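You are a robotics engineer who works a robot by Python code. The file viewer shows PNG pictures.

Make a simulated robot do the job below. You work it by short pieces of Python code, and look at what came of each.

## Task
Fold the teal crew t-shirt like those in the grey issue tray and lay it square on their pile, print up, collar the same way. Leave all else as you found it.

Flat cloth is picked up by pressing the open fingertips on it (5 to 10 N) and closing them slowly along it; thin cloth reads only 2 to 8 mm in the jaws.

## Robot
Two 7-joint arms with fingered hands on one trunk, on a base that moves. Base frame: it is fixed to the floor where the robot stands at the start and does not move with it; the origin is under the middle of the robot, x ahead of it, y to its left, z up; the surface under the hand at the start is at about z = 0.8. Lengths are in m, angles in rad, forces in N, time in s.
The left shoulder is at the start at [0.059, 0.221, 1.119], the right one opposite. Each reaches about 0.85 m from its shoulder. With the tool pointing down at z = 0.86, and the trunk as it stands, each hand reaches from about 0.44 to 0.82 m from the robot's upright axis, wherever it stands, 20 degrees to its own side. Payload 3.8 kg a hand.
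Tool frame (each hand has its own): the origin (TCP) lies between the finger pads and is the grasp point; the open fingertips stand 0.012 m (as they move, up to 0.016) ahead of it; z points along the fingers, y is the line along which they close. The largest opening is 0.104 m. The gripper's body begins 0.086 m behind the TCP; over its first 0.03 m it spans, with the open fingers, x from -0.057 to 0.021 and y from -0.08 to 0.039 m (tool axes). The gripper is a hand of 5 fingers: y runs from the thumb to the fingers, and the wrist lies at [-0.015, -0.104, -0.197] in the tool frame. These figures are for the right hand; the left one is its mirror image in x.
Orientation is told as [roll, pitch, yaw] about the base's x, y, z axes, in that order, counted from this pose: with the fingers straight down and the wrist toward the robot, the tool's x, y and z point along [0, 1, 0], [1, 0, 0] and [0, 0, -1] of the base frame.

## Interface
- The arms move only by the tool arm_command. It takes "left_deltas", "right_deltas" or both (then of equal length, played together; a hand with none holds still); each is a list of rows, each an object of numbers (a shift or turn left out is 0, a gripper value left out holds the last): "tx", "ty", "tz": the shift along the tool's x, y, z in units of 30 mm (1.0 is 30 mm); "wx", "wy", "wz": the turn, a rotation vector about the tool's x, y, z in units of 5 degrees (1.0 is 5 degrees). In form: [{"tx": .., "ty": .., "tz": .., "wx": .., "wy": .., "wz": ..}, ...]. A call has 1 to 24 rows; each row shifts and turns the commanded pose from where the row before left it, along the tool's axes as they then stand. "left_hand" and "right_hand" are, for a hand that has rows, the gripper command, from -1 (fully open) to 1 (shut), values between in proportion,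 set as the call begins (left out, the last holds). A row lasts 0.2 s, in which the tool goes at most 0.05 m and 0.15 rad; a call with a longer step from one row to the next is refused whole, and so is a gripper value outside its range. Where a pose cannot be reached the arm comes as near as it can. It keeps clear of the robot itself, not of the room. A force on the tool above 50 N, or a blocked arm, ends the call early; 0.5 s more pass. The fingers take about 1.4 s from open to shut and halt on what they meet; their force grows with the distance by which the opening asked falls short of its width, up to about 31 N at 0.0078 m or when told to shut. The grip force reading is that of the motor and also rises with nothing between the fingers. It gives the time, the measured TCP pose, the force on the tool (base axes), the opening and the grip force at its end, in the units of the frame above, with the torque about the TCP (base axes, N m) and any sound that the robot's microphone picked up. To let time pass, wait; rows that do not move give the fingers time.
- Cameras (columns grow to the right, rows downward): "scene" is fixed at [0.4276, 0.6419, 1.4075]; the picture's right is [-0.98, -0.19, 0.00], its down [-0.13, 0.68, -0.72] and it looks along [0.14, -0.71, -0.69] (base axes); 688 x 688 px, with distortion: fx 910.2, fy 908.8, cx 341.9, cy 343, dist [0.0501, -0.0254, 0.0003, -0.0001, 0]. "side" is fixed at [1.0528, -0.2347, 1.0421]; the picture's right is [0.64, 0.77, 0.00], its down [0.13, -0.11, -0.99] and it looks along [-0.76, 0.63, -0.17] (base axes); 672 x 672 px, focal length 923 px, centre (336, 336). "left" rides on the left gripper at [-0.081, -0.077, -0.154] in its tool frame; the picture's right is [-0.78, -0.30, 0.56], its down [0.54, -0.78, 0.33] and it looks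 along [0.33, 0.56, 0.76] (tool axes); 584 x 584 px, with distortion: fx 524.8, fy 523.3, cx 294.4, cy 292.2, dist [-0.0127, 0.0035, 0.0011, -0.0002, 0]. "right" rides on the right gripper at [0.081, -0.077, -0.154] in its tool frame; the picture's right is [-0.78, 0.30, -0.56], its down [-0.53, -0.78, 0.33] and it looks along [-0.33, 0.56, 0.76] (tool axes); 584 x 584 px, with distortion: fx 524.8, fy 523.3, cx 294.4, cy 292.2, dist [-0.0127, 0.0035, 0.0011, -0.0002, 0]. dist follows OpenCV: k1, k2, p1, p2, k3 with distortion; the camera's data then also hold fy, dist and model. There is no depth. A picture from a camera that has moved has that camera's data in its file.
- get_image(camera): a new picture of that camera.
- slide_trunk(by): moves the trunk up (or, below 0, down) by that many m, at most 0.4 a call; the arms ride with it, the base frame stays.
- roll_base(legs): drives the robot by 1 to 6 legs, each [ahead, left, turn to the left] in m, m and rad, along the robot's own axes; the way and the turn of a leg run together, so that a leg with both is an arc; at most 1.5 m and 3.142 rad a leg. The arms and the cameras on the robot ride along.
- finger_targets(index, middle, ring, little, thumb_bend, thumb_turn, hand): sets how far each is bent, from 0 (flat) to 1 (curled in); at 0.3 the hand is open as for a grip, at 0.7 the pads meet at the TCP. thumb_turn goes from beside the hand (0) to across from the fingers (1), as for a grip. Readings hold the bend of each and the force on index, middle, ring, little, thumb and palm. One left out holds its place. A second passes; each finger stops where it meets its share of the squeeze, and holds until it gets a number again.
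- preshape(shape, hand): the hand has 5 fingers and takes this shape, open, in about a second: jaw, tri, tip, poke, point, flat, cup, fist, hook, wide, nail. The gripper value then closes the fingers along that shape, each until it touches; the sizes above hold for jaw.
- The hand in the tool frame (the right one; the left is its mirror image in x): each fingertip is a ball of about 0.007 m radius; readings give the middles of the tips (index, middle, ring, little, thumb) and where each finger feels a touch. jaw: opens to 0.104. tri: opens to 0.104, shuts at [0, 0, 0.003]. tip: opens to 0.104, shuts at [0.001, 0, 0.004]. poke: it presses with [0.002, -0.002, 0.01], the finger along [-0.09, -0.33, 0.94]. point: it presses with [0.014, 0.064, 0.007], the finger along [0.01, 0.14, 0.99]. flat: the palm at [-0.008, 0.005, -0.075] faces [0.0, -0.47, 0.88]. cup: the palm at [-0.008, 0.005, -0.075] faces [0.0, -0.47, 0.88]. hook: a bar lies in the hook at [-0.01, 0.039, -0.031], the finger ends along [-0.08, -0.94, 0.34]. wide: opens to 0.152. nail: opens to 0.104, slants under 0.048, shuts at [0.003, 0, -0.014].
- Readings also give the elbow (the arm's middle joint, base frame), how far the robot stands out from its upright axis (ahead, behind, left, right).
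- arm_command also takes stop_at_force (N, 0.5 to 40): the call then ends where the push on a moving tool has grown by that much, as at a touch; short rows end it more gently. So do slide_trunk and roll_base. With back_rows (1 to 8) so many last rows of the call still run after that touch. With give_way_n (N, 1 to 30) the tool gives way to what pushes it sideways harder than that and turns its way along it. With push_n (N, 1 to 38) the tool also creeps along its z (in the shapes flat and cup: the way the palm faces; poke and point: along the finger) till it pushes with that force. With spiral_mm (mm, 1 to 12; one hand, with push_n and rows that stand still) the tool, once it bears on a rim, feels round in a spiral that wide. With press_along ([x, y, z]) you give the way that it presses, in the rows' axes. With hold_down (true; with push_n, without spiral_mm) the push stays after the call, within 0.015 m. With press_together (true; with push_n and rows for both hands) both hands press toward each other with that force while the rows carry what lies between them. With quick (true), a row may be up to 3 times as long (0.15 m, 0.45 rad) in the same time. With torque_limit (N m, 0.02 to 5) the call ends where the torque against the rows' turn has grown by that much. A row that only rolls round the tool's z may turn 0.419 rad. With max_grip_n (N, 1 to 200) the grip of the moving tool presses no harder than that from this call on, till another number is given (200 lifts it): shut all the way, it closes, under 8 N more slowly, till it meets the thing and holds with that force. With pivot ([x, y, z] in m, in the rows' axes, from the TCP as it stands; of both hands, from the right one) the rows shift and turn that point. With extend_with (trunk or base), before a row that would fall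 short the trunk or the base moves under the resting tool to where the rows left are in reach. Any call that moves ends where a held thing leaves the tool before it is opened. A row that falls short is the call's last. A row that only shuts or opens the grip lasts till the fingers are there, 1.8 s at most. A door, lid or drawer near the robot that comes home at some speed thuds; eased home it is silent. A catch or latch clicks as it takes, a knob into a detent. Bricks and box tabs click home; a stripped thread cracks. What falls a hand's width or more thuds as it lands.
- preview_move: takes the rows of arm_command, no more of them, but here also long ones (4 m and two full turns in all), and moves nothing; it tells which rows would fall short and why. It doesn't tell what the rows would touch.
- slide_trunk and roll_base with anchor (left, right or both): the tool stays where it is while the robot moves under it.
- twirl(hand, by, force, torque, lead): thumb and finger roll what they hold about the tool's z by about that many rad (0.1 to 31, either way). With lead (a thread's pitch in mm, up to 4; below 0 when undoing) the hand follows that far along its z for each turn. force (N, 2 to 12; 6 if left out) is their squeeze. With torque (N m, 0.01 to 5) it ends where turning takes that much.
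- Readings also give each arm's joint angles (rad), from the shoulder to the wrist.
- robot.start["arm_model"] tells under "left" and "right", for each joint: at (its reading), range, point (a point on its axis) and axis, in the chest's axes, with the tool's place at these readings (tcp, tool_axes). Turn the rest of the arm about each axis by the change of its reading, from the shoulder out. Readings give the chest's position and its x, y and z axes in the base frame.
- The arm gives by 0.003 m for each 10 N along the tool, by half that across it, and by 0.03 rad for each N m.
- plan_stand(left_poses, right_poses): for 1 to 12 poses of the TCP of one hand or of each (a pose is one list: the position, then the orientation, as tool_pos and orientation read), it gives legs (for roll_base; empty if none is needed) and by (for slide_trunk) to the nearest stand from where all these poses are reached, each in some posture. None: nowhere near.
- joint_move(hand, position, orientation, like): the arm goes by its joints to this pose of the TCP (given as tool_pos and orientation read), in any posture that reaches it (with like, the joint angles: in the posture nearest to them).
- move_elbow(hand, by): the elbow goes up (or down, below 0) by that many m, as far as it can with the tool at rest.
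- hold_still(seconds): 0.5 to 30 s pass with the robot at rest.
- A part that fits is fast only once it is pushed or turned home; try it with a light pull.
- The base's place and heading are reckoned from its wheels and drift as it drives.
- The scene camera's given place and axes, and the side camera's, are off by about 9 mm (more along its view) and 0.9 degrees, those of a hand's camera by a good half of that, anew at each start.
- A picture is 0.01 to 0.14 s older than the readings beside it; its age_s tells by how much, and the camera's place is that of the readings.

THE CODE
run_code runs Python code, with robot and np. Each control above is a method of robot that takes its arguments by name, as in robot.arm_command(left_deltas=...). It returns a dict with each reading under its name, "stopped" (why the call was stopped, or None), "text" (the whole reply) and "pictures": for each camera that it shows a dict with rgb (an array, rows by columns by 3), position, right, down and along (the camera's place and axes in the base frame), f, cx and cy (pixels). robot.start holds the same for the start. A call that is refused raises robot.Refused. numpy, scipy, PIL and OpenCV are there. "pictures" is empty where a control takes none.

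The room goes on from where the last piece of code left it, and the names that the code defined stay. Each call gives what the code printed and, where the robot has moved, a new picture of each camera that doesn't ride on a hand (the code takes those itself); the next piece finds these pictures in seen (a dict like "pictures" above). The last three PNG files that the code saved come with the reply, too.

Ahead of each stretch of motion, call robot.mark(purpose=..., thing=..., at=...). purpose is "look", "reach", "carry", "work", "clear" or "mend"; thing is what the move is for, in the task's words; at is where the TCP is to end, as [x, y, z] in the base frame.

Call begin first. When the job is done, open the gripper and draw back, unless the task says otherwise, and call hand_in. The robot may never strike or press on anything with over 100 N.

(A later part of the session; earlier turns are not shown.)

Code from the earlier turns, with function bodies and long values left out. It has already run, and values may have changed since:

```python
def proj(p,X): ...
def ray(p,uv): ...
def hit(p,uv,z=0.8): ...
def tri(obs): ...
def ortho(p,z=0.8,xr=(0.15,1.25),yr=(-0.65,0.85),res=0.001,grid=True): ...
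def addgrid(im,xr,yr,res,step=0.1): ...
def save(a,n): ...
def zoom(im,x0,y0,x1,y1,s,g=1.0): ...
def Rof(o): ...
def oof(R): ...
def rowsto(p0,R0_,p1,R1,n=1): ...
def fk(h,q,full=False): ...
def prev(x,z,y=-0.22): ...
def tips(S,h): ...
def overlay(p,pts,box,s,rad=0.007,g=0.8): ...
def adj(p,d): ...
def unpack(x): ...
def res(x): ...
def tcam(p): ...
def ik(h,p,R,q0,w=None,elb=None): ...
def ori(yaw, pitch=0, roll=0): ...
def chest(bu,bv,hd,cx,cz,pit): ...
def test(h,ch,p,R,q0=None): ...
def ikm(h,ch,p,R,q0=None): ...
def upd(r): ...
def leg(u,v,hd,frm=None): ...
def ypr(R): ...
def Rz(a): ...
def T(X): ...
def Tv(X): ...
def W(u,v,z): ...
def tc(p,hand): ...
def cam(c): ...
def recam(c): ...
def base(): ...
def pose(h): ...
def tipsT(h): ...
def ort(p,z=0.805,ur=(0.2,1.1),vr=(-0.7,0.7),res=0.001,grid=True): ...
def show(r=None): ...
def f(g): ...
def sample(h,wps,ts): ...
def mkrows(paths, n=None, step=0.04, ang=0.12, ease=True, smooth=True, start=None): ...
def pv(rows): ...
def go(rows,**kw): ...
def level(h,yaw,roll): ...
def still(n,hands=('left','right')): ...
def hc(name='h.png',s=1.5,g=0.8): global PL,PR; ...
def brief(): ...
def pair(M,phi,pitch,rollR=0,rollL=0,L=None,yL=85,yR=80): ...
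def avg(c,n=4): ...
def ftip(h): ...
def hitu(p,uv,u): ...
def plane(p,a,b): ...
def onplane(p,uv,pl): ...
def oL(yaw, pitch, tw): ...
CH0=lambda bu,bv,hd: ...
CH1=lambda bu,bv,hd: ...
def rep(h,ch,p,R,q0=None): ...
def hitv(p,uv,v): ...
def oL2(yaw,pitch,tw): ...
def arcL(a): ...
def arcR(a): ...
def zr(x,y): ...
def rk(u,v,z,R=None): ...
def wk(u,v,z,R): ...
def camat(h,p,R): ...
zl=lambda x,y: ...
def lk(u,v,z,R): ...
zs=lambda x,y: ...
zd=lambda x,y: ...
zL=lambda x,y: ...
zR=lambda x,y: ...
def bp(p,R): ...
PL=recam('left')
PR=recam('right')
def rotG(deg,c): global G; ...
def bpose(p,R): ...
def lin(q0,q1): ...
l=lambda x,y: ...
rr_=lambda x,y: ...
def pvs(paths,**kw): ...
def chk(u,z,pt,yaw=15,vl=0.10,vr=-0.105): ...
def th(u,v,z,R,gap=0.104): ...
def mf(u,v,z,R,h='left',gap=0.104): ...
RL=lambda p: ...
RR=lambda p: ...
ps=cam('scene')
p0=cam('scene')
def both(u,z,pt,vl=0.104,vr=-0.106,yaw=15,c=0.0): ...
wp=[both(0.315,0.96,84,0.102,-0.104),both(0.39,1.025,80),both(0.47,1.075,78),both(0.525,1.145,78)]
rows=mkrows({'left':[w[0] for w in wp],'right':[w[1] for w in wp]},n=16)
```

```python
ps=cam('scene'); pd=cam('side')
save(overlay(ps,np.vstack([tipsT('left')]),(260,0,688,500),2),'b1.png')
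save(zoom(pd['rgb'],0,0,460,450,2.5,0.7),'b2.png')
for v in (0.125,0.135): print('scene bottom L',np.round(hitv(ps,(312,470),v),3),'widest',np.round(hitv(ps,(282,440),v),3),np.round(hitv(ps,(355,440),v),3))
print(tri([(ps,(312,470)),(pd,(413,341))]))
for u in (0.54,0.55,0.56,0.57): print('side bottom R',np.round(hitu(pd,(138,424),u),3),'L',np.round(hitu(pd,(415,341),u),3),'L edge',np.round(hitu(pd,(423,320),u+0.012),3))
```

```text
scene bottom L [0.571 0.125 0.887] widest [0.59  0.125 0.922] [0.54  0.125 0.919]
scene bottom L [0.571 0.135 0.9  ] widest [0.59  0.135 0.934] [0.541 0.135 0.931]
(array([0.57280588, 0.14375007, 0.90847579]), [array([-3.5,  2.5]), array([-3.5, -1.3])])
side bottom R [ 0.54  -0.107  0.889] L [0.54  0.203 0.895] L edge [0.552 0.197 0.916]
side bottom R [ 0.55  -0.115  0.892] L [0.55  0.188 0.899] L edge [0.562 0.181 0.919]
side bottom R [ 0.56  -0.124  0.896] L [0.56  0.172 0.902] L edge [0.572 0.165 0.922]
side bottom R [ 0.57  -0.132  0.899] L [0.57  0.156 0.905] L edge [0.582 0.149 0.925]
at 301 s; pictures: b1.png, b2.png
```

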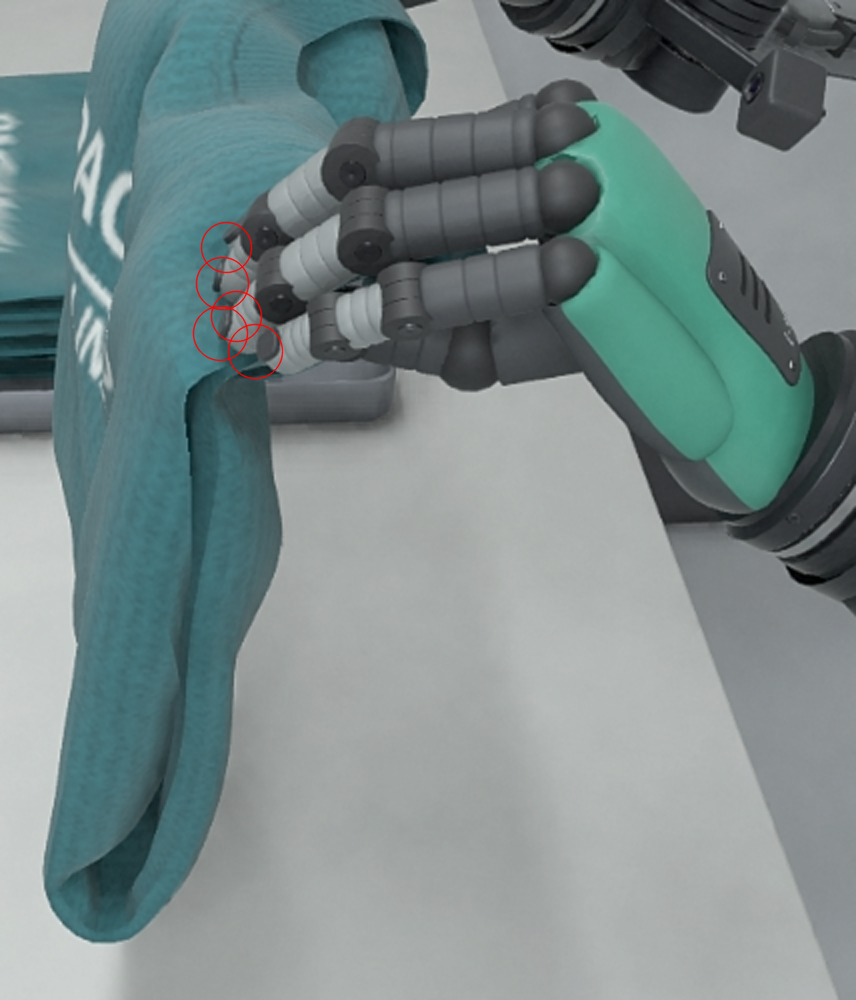

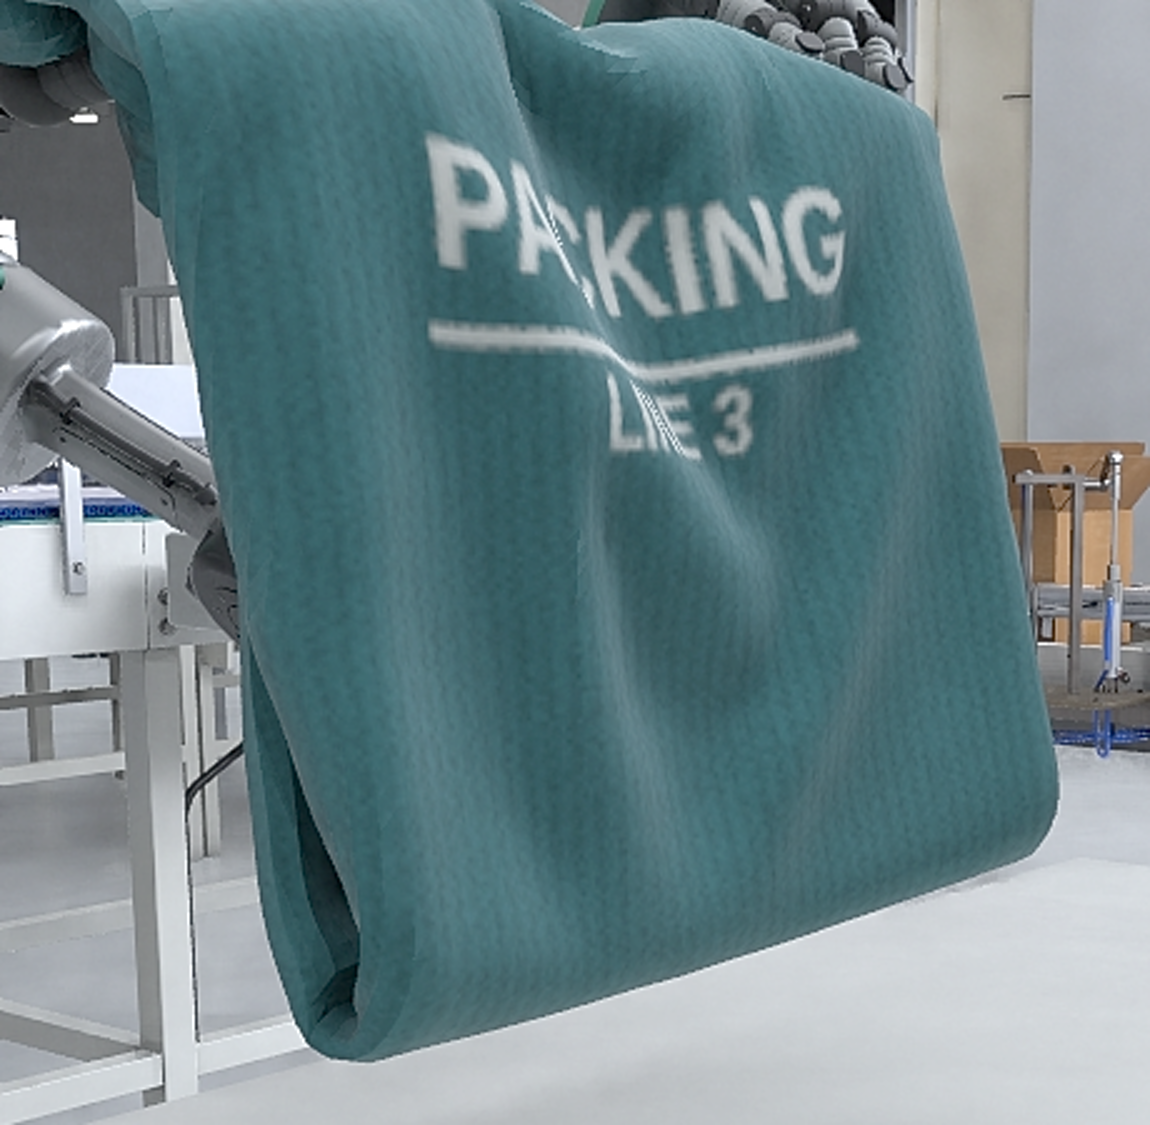

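```python
robot.mark(purpose='carry',thing='folded teal crew t-shirt, to the pile in the grey issue tray',at=W(0.558,-0.379,0.88).tolist())
lg=leg(-0.005,-0.480,0.0); print(lg)
r=robot.roll_base(legs=[lg]); upd(r); show()
print([l for l in r['text'].split('\n')][-4:])
```

```text
[0.2457089083050822, -0.483238709819514, 0.004213803697415884]
stopped None t 304.2 base [-0.013 -0.46  -0.585] trunk [-0.201, 0.256] chest [ 0.01  -0.461  1.127] pitch 9.9 out [0.8, 0.39, 0.39, 0.4]
left [ 0.7624 -0.3647  1.1448] [-15.6  77.7  -0.2] F [ 0.1 -0.9 -0.6] gap 0.0 gf 31.1 [0.0, 0.0, 0.0, 0.0, 0.0, 0.0] q [1.087, 0.382, -0.625, 1.403, -0.887, -0.258, 1.559] elb [ 0.29 -0.15  0.97]
right [ 0.7638 -0.5765  1.1431] [14.5 77.7  0.2] F [ 0.7  0.5 -0.5] gap 0.0 gf 31.0 [0.1, 0.0, 0.0, 0.0, 0.1, 0.1] q [1.115, 0.421, -0.675, 1.389, -0.948, -0.274, 1.674] elb [ 0.28 -0.79  0.98]
['robot x, y, heading: [0.0955, -0.4585, 0.212]', 'stands out: [0.8, 0.39, 0.39, 0.4]', 'chest position: [0.1176, -0.4544, 1.127]', 'chest axes: [[0.9627, 0.2093, -0.1717], [-0.2124, 0.9772, 0.0005], [0.1679, 0.036, 0.9852]]']
at 304 s; pictures: scene, side
```

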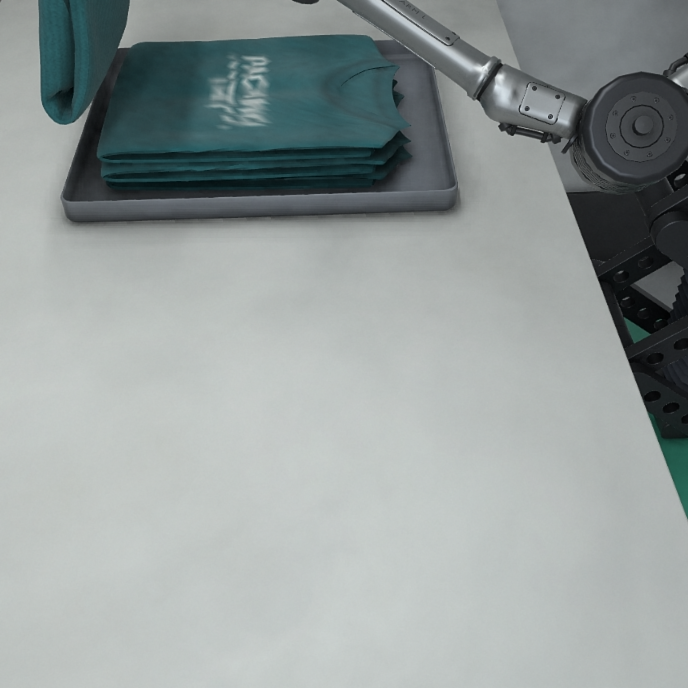

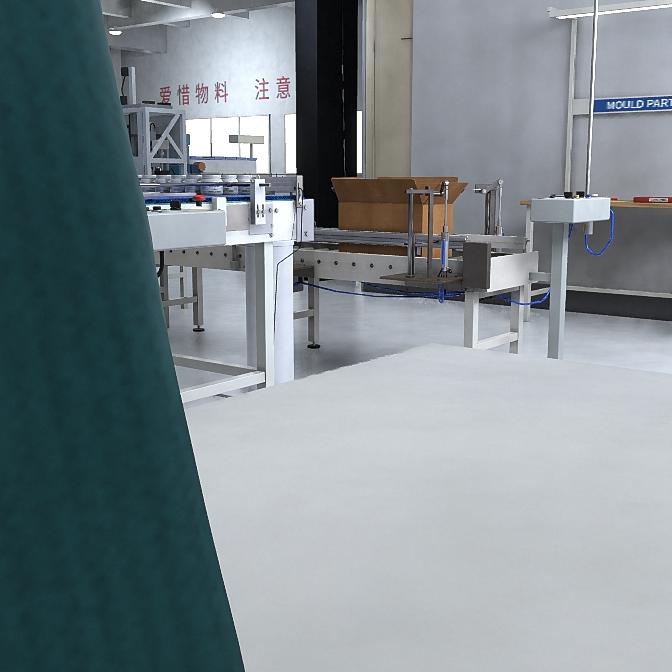

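```python
import time
ims=[]
for i in range(4):
    ps=cam('scene'); ims.append(zoom(ps['rgb'],0,0,200,230,2.2,0.8)); time.sleep(0.25)
save(np.hstack(ims),'b1.png')
hc('h0.png',g=0.65)
```

```text
at 305 s; pictures: b1.png, h0.png
```

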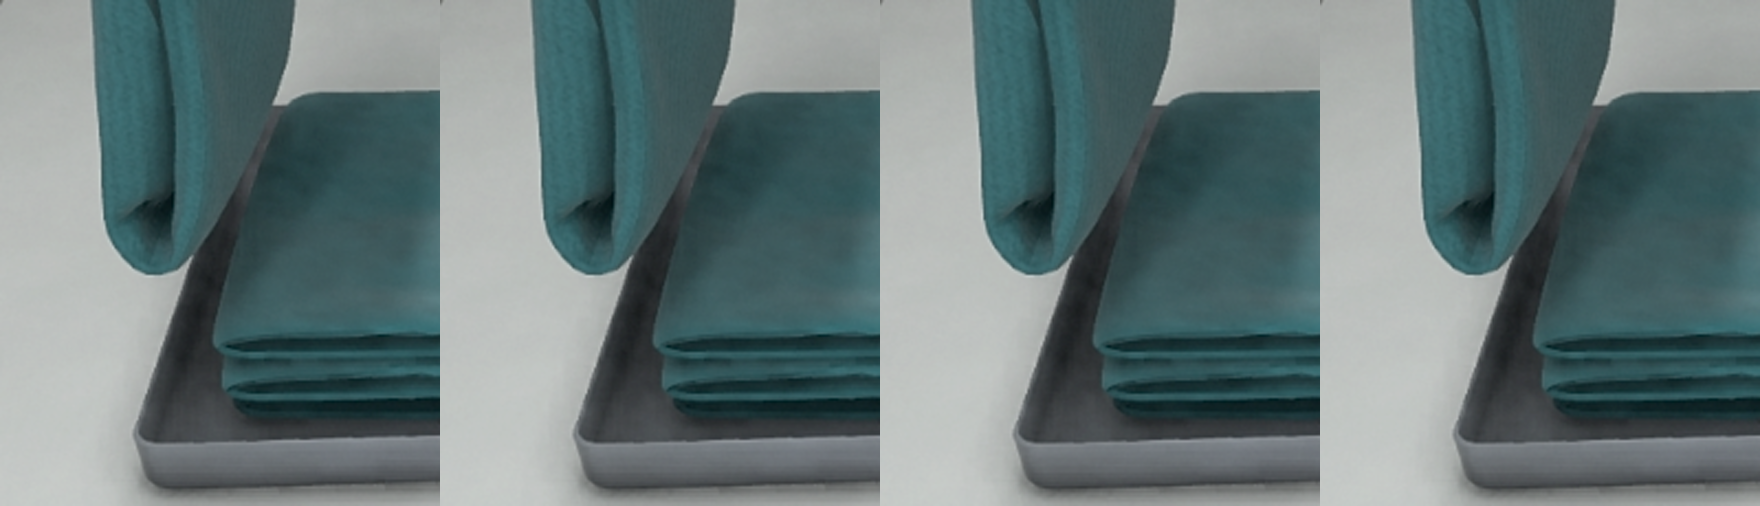

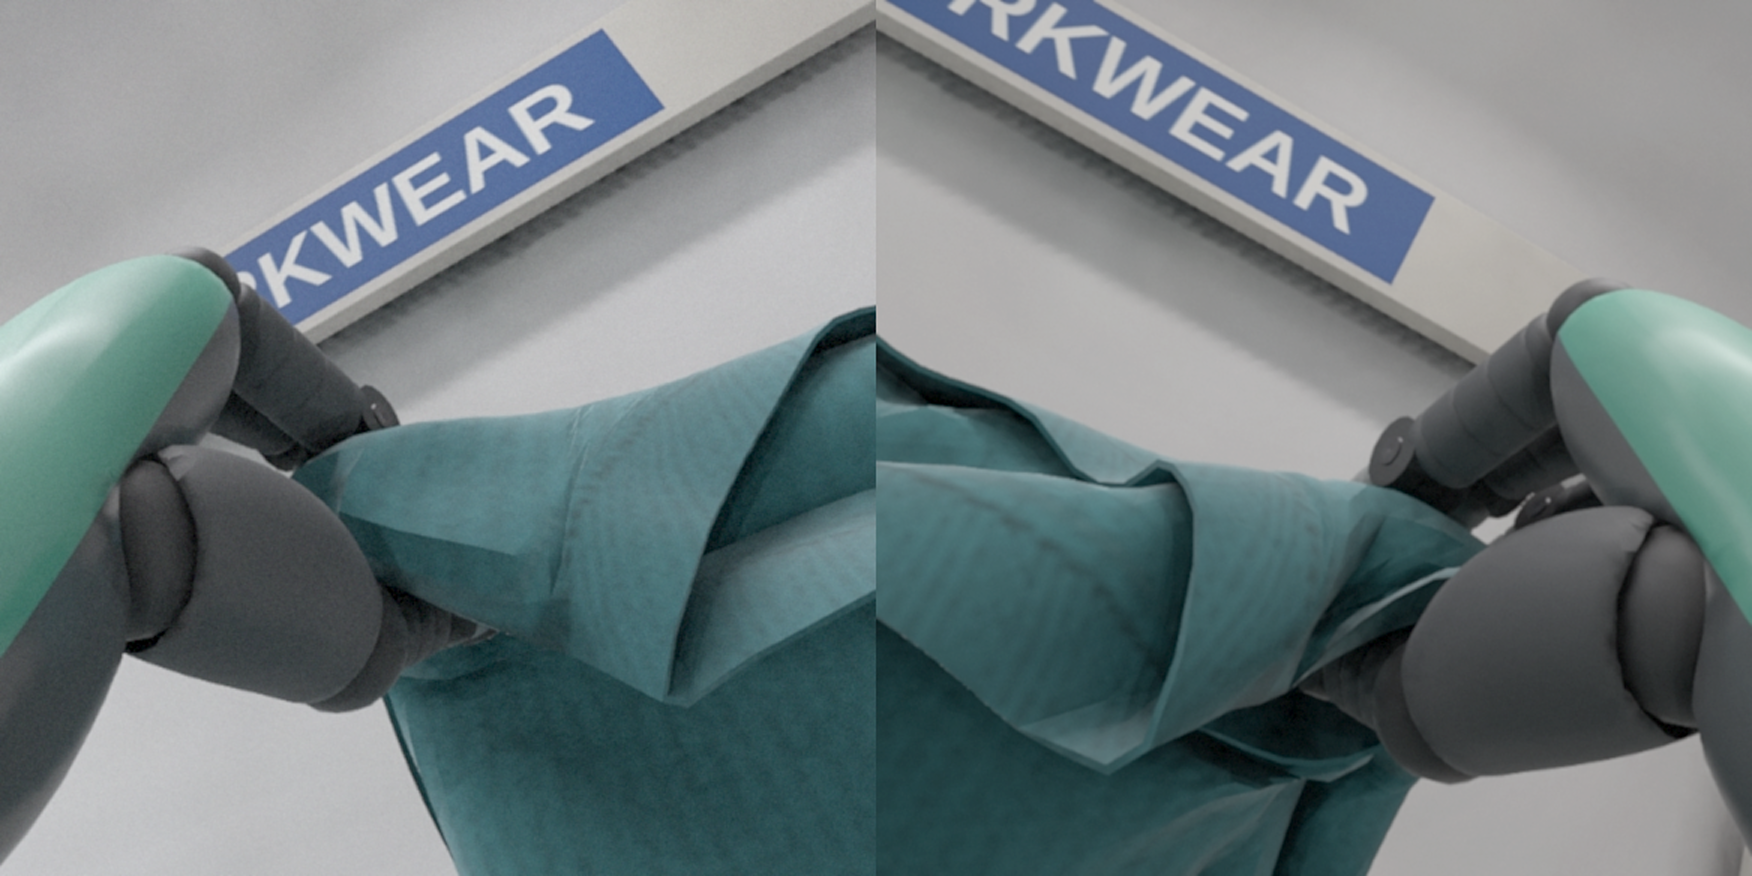

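```python
for z in (0.895,0.903,0.91): print('corner',np.round(hit(ps,(71,124.5),z),4))
print('before',np.round(hit(ps,(312,470),0.903),4))
for nm,uv in [('pile far-left',(98,155)),('pile left mid',(250,152)),('pile shoulder L',(381,149)),('collar L',(412,127)),('collar R',(400,66)),('shoulder R',(372,36)),('far right',(135,43))]:
    print(nm,[np.round(hit(ps,uv,z),3) for z in (0.85,0.858)])
save(zoom(ps['rgb'],0,0,480,240,3.5,0.8),'b1.png')
PILE0=ps
```

```text
corner [ 0.8221 -0.3509  0.895 ]
corner [ 0.818 -0.337  0.903]
corner [ 0.8144 -0.3249  0.91  ]
before [0.5705 0.1373 0.903 ]
pile far-left [array([ 0.804, -0.361,  0.85 ]), array([ 0.8  , -0.349,  0.858])]
pile left mid [array([ 0.634, -0.359,  0.85 ]), array([ 0.633, -0.346,  0.858])]
pile shoulder L [array([ 0.487, -0.357,  0.85 ]), array([ 0.488, -0.344,  0.858])]
collar L [array([ 0.448, -0.402,  0.85 ]), array([ 0.449, -0.389,  0.858])]
collar R [array([ 0.449, -0.551,  0.85 ]), array([ 0.451, -0.536,  0.858])]
shoulder R [array([ 0.48 , -0.638,  0.85 ]), array([ 0.481, -0.621,  0.858])]
far right [array([ 0.796, -0.635,  0.85 ]), array([ 0.792, -0.618,  0.858])]
at 305 s; pictures: b1.png
```

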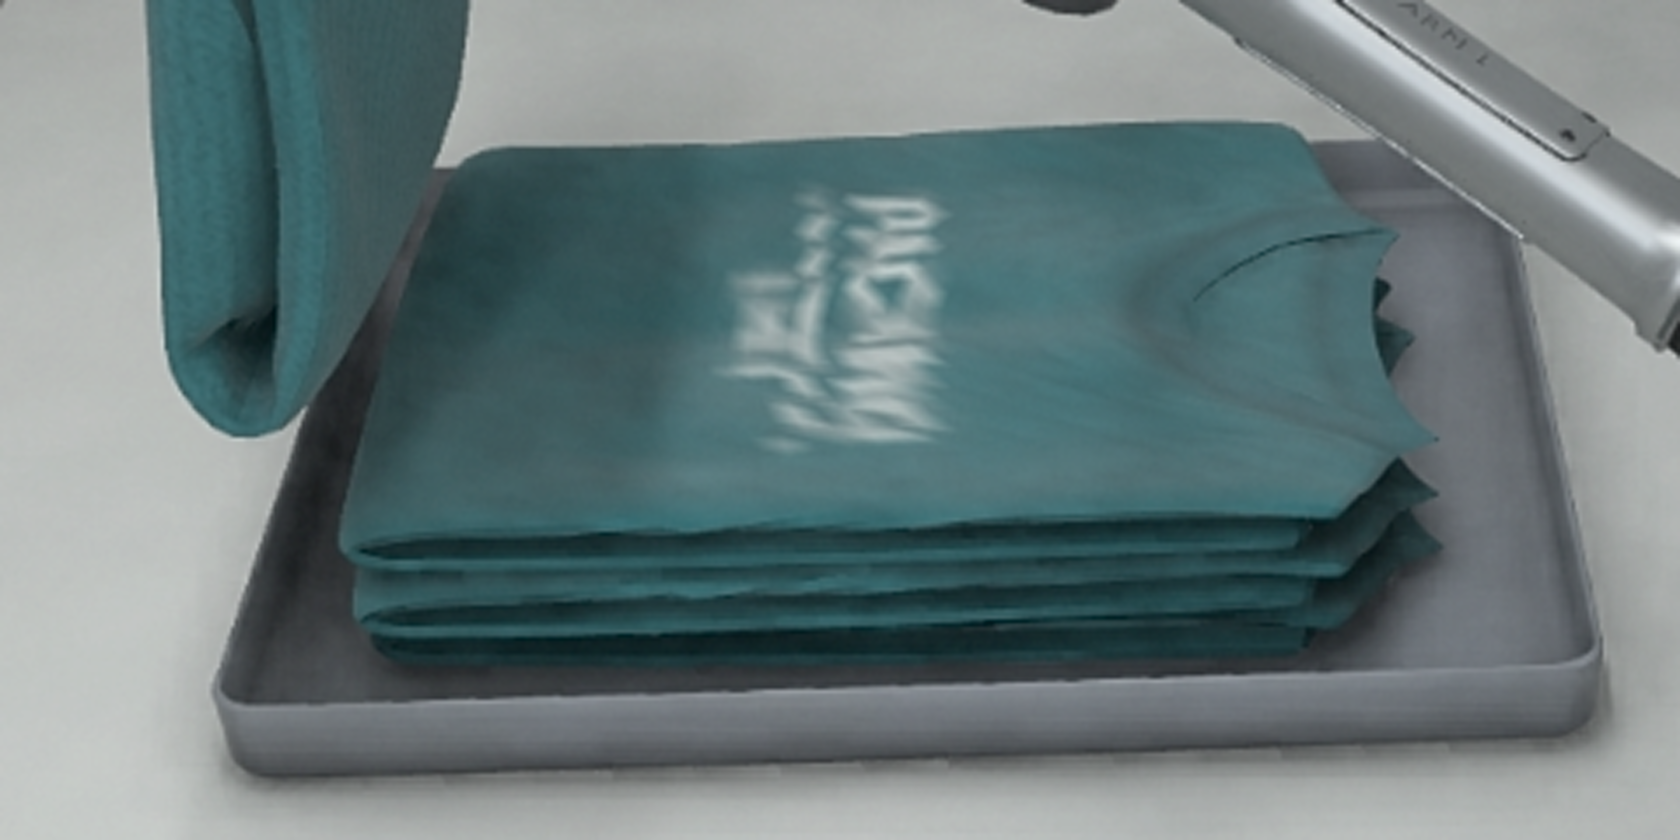

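```python
def bo(u,z,pt,dv=0.0,spread=0.0):
    return (np.array([u,-0.374+dv+spread,z]),ori(-15,pt,0)),(np.array([u+0.001,-0.5855+dv-spread,z]),ori(15,pt,0))
LAY=[bo(0.758,1.102,78),bo(0.697,1.06,72),bo(0.632,1.01,63),bo(0.579,0.95,55),bo(0.557,0.91,50),bo(0.548,0.885,47)]
rows=mkrows({'left':[w[0] for w in LAY],'right':[w[1] for w in LAY]},n=18)
x=pv(rows)
rows=mkrows({'left':[w[0] for w in LAY[:3]],'right':[w[1] for w in LAY[:3]]},n=12)
x=pv(rows)
```

```text
18 rows: ['every row is in reach']
12 rows: ['every row is in reach']
at 305 s; pictures: scene, side
```

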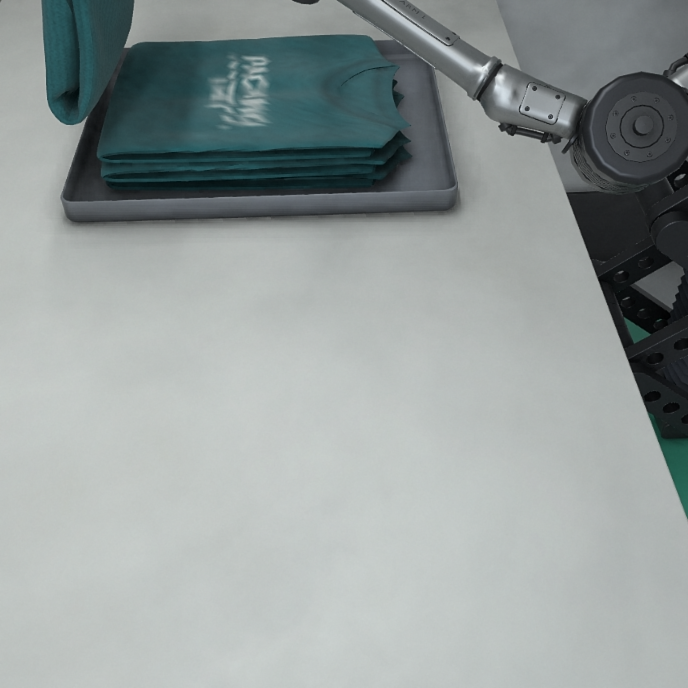

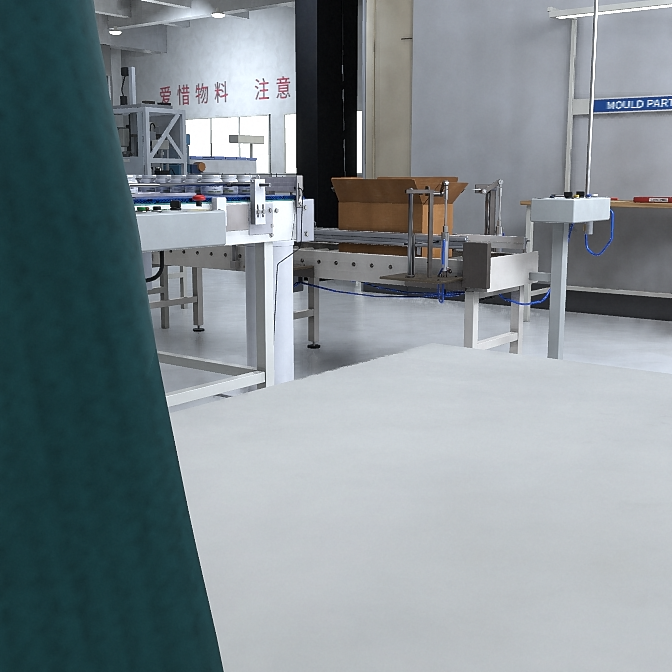

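```python
seg=[bo(0.758,1.11,78),bo(0.742,1.09,77)]
rows=mkrows({'left':[w[0] for w in seg],'right':[w[1] for w in seg]},n=6)
r=go(rows)
ps=cam('scene'); save(zoom(ps['rgb'],0,0,480,240,3.5,0.8),'b1.png')
```

```text
stopped None t 306.6 base [-0.013 -0.46  -0.585] trunk [-0.201, 0.256] chest [ 0.009 -0.46   1.127] pitch 9.9 out [0.77, 0.39, 0.37, 0.4]
left [ 0.7416 -0.3733  1.0904] [-14.1  77.3   0.6] F [ 0.3 -0.3 -0.4] gap 0.0 gf 31.1 [0.0, 0.0, 0.0, 0.1, 0.0, 0.1] q [0.89, 0.3, -0.51, 1.477, -1.103, -0.225, 1.602] elb [ 0.26 -0.17  0.92]
right [ 0.7423 -0.5846  1.0904] [14.4 77.  -0.9] F [ 0.7  0.6 -0.2] gap 0.0 gf 31.2 [0.0, 0.0, 0.0, 0.1, 0.0, 0.1] q [0.916, 0.4, -0.543, 1.473, -1.152, -0.202, 1.766] elb [ 0.25 -0.78  0.94]
  extra {"left joints allow a turn about the tool's z of": [5.411, -3.316], "right joints allow a turn about the tool's z of": [3.491, -5.236]}
at 307 s; pictures: scene, side, b1.png
```

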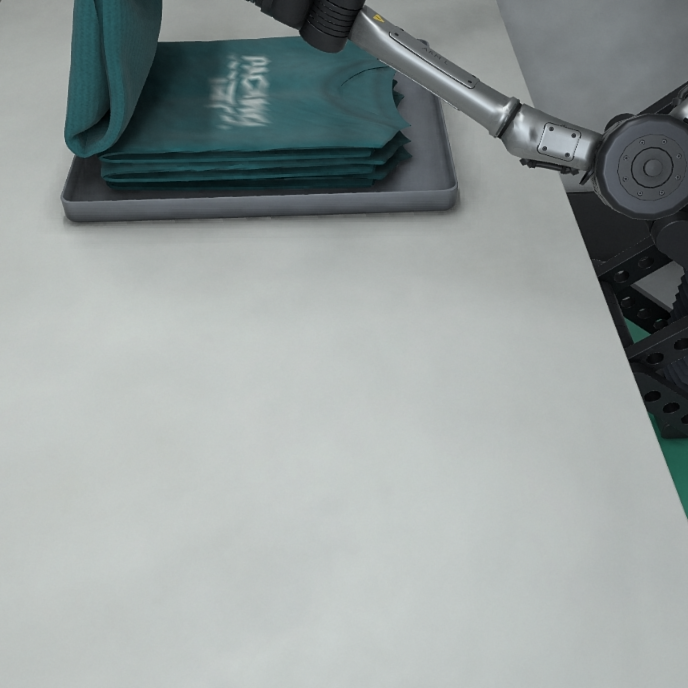

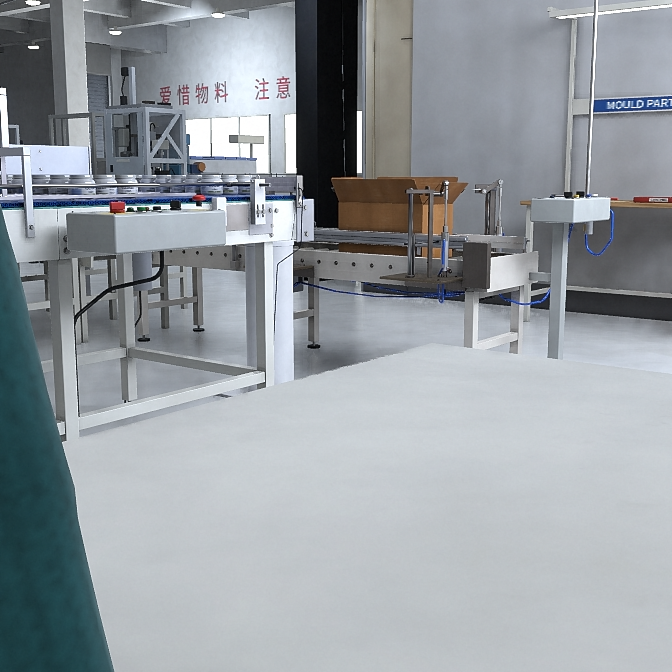

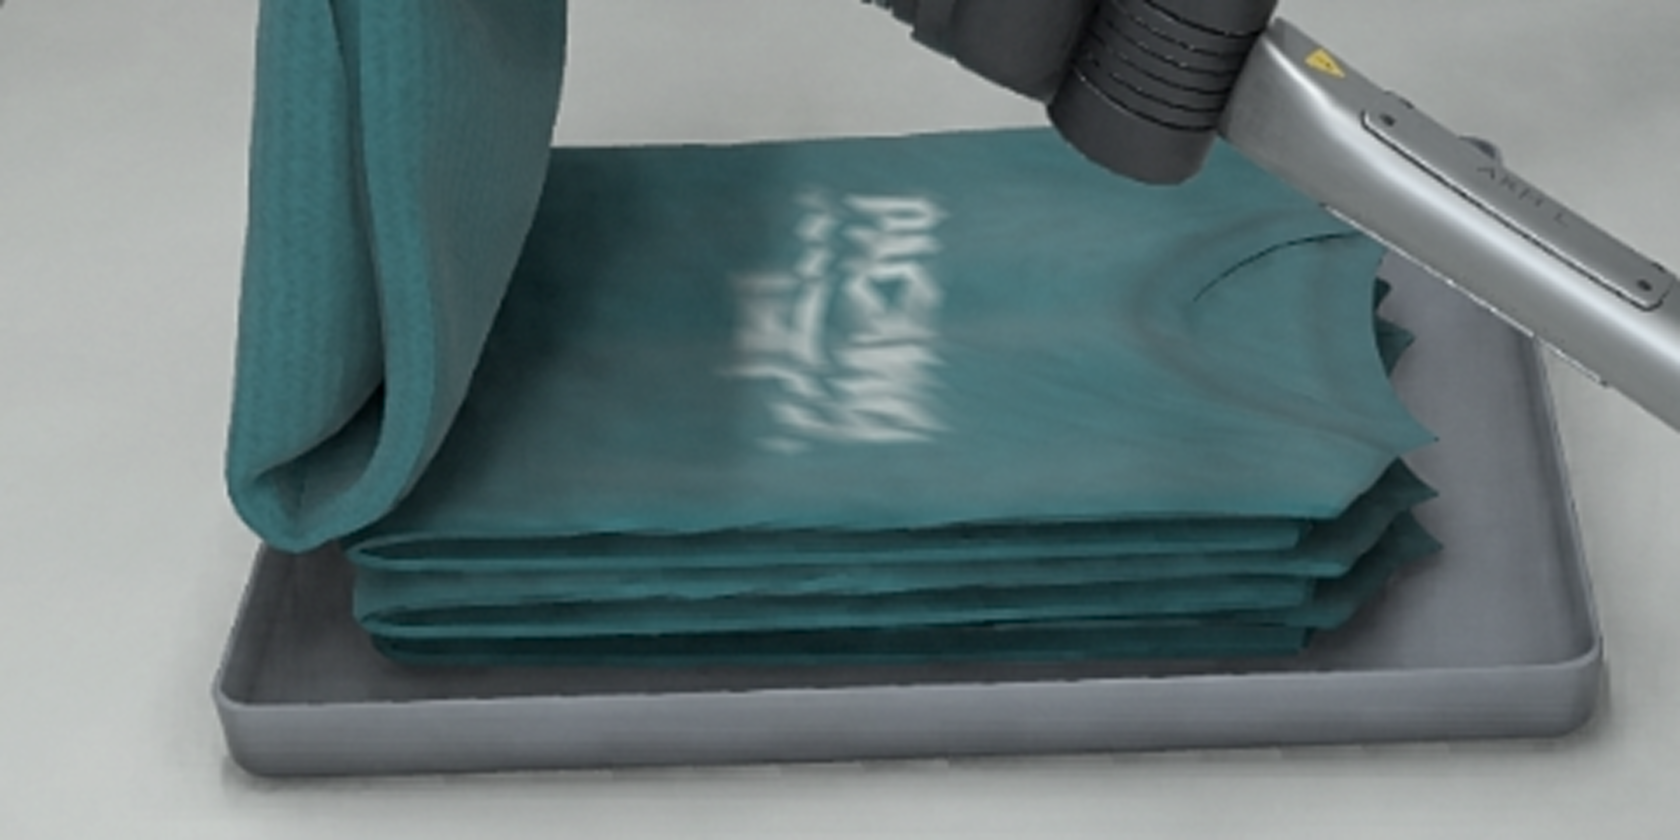

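```python
seg=[bo(0.712,1.085,75),bo(0.68,1.066,71)]
rows=mkrows({'left':[w[0] for w in seg],'right':[w[1] for w in seg]},n=6)
r=go(rows)
ps=cam('scene'); save(zoom(ps['rgb'],0,0,480,240,3.5,0.8),'b1.png')
```

```text
stopped None t 308.6 base [-0.013 -0.46  -0.585] trunk [-0.201, 0.256] chest [ 0.009 -0.46   1.127] pitch 9.9 out [0.71, 0.39, 0.44, 0.47]
left [ 0.6793 -0.3734  1.066 ] [-15.4  71.    0. ] F [ 0.1 -0.4 -0.5] gap 0.0 gf 30.8 [0.1, 0.0, 0.1, 0.1, 0.1, 0.0] q [0.853, 0.578, -0.703, 1.794, -0.684, -0.476, 1.408] elb [ 0.23 -0.1   0.94]
right [ 0.6815 -0.5859  1.066 ] [15.4 71.3  0.7] F [ 0.7  0.5 -0.1] gap 0.0 gf 31.4 [0.0, 0.0, 0.0, 0.0, 0.0, 0.0] q [0.88, 0.677, -0.733, 1.787, -0.733, -0.45, 1.553] elb [ 0.22 -0.85  0.95]
  extra {"left joints allow a turn about the tool's z of": [5.411, -3.316], "right joints allow a turn about the tool's z of": [3.316, -5.236]}
at 309 s; pictures: scene, side, b1.png
```

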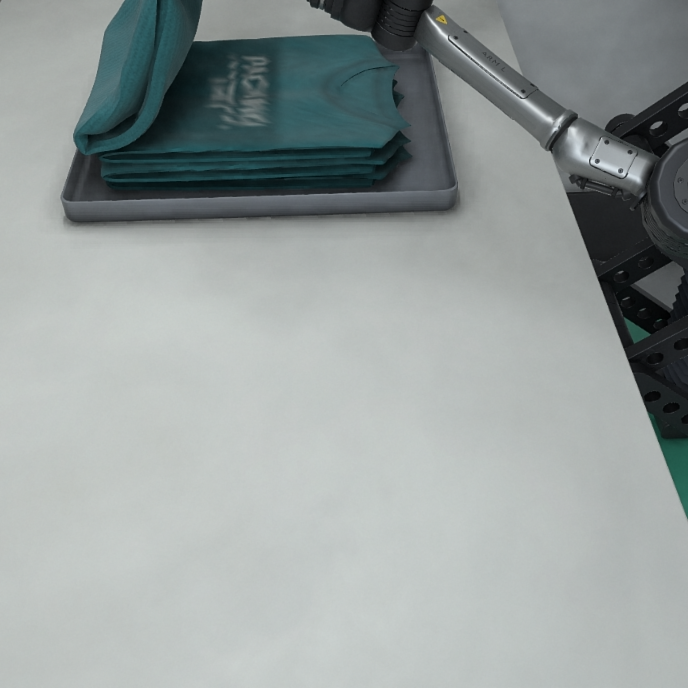

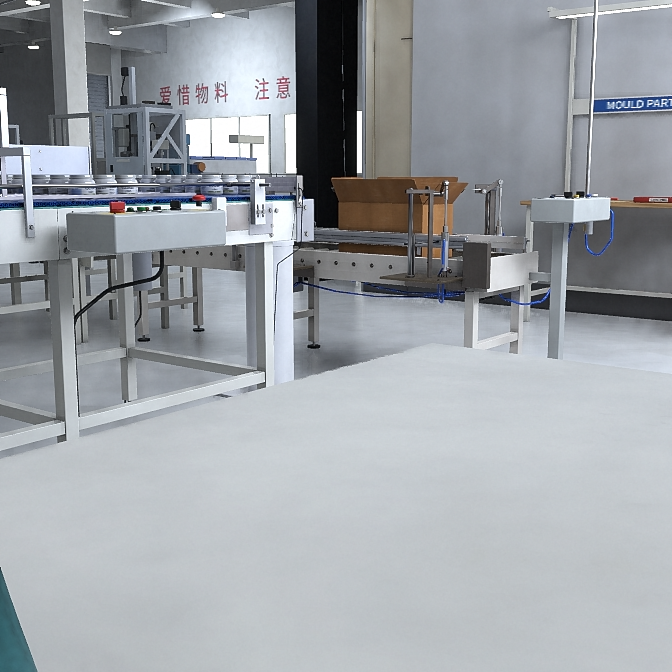

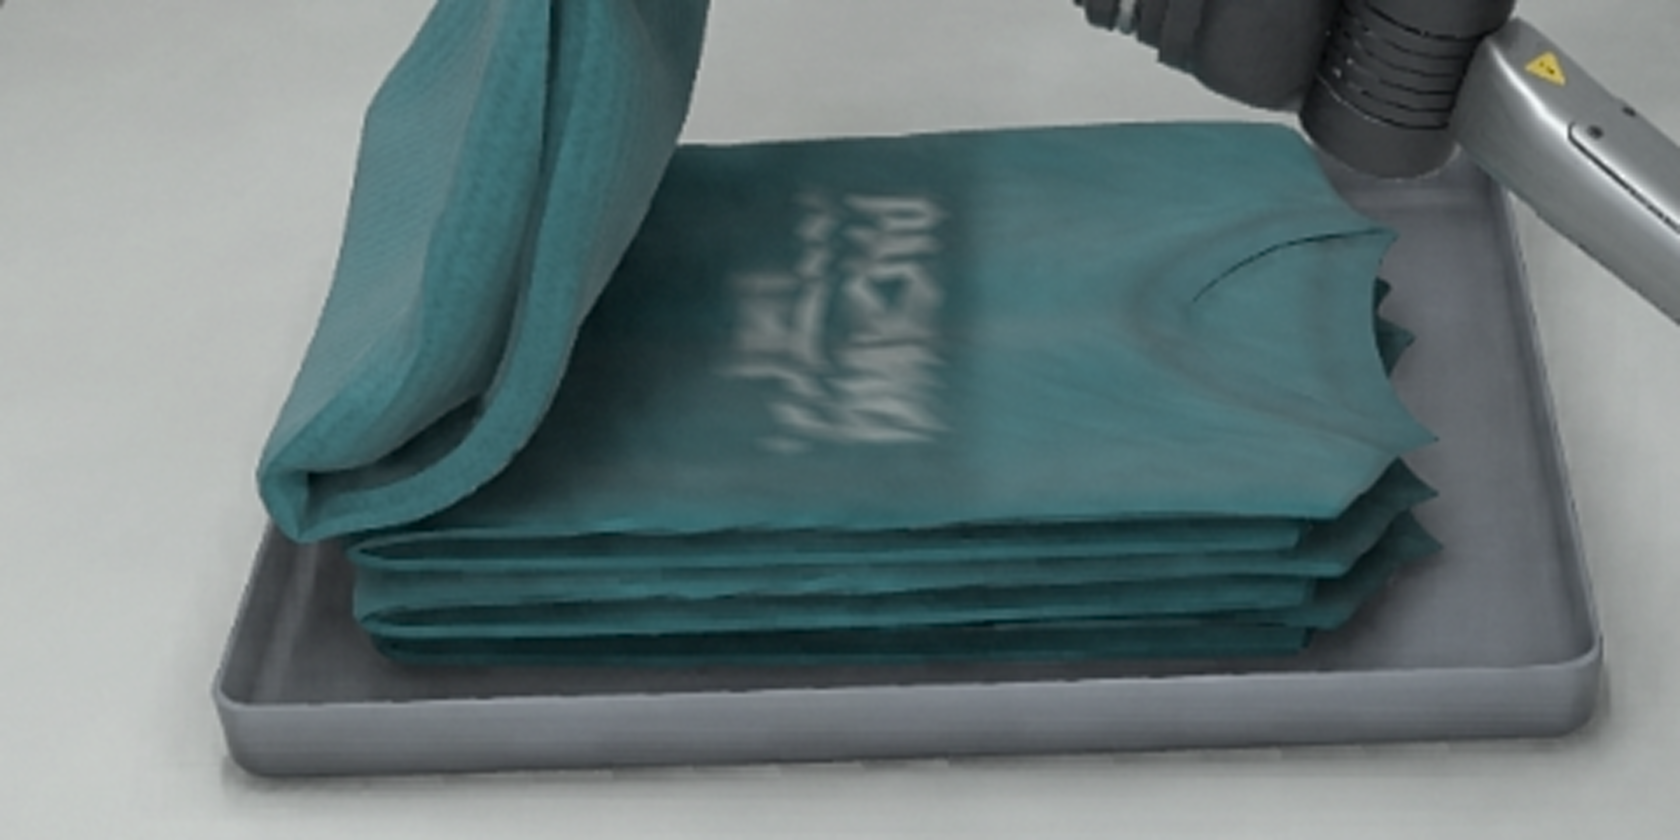

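```python
seg=[bo(0.645,1.048,66),bo(0.612,1.022,62),bo(0.588,0.99,58)]
rows=mkrows({'left':[w[0] for w in seg],'right':[w[1] for w in seg]},n=8)
r=go(rows)
ps=cam('scene'); save(zoom(ps['rgb'],0,0,480,240,3.5,0.8),'b1.png')
hc('h0.png',g=0.65)
```

```text
stopped None t 311.3 base [-0.013 -0.46  -0.585] trunk [-0.201, 0.256] chest [ 0.009 -0.46   1.127] pitch 9.8 out [0.62, 0.39, 0.5, 0.52]
left [ 0.588  -0.3737  0.99  ] [-15.   57.7   0. ] F [ 0.3 -0.6 -0.1] gap 0.0 gf 31.1 [0.0, 0.0, 0.0, 0.1, 0.0, 0.1] q [0.712, 0.806, -0.808, 2.138, -0.456, -0.74, 1.299] elb [ 0.18 -0.04  0.95]
right [ 0.5884 -0.5852  0.99  ] [14.8 57.6 -0.2] F [ 0.9  0.2 -0.3] gap 0.0 gf 30.9 [0.0, 0.0, 0.0, 0.0, 0.0, 0.1] q [0.764, 0.951, -0.855, 2.143, -0.463, -0.688, 1.447] elb [ 0.17 -0.91  0.98]
  extra {"left joints allow a turn about the tool's z of": [5.585, -2.094], "right joints allow a turn about the tool's z of": [2.618, -5.411]}
at 312 s; pictures: scene, side, b1.png, h0.png
```

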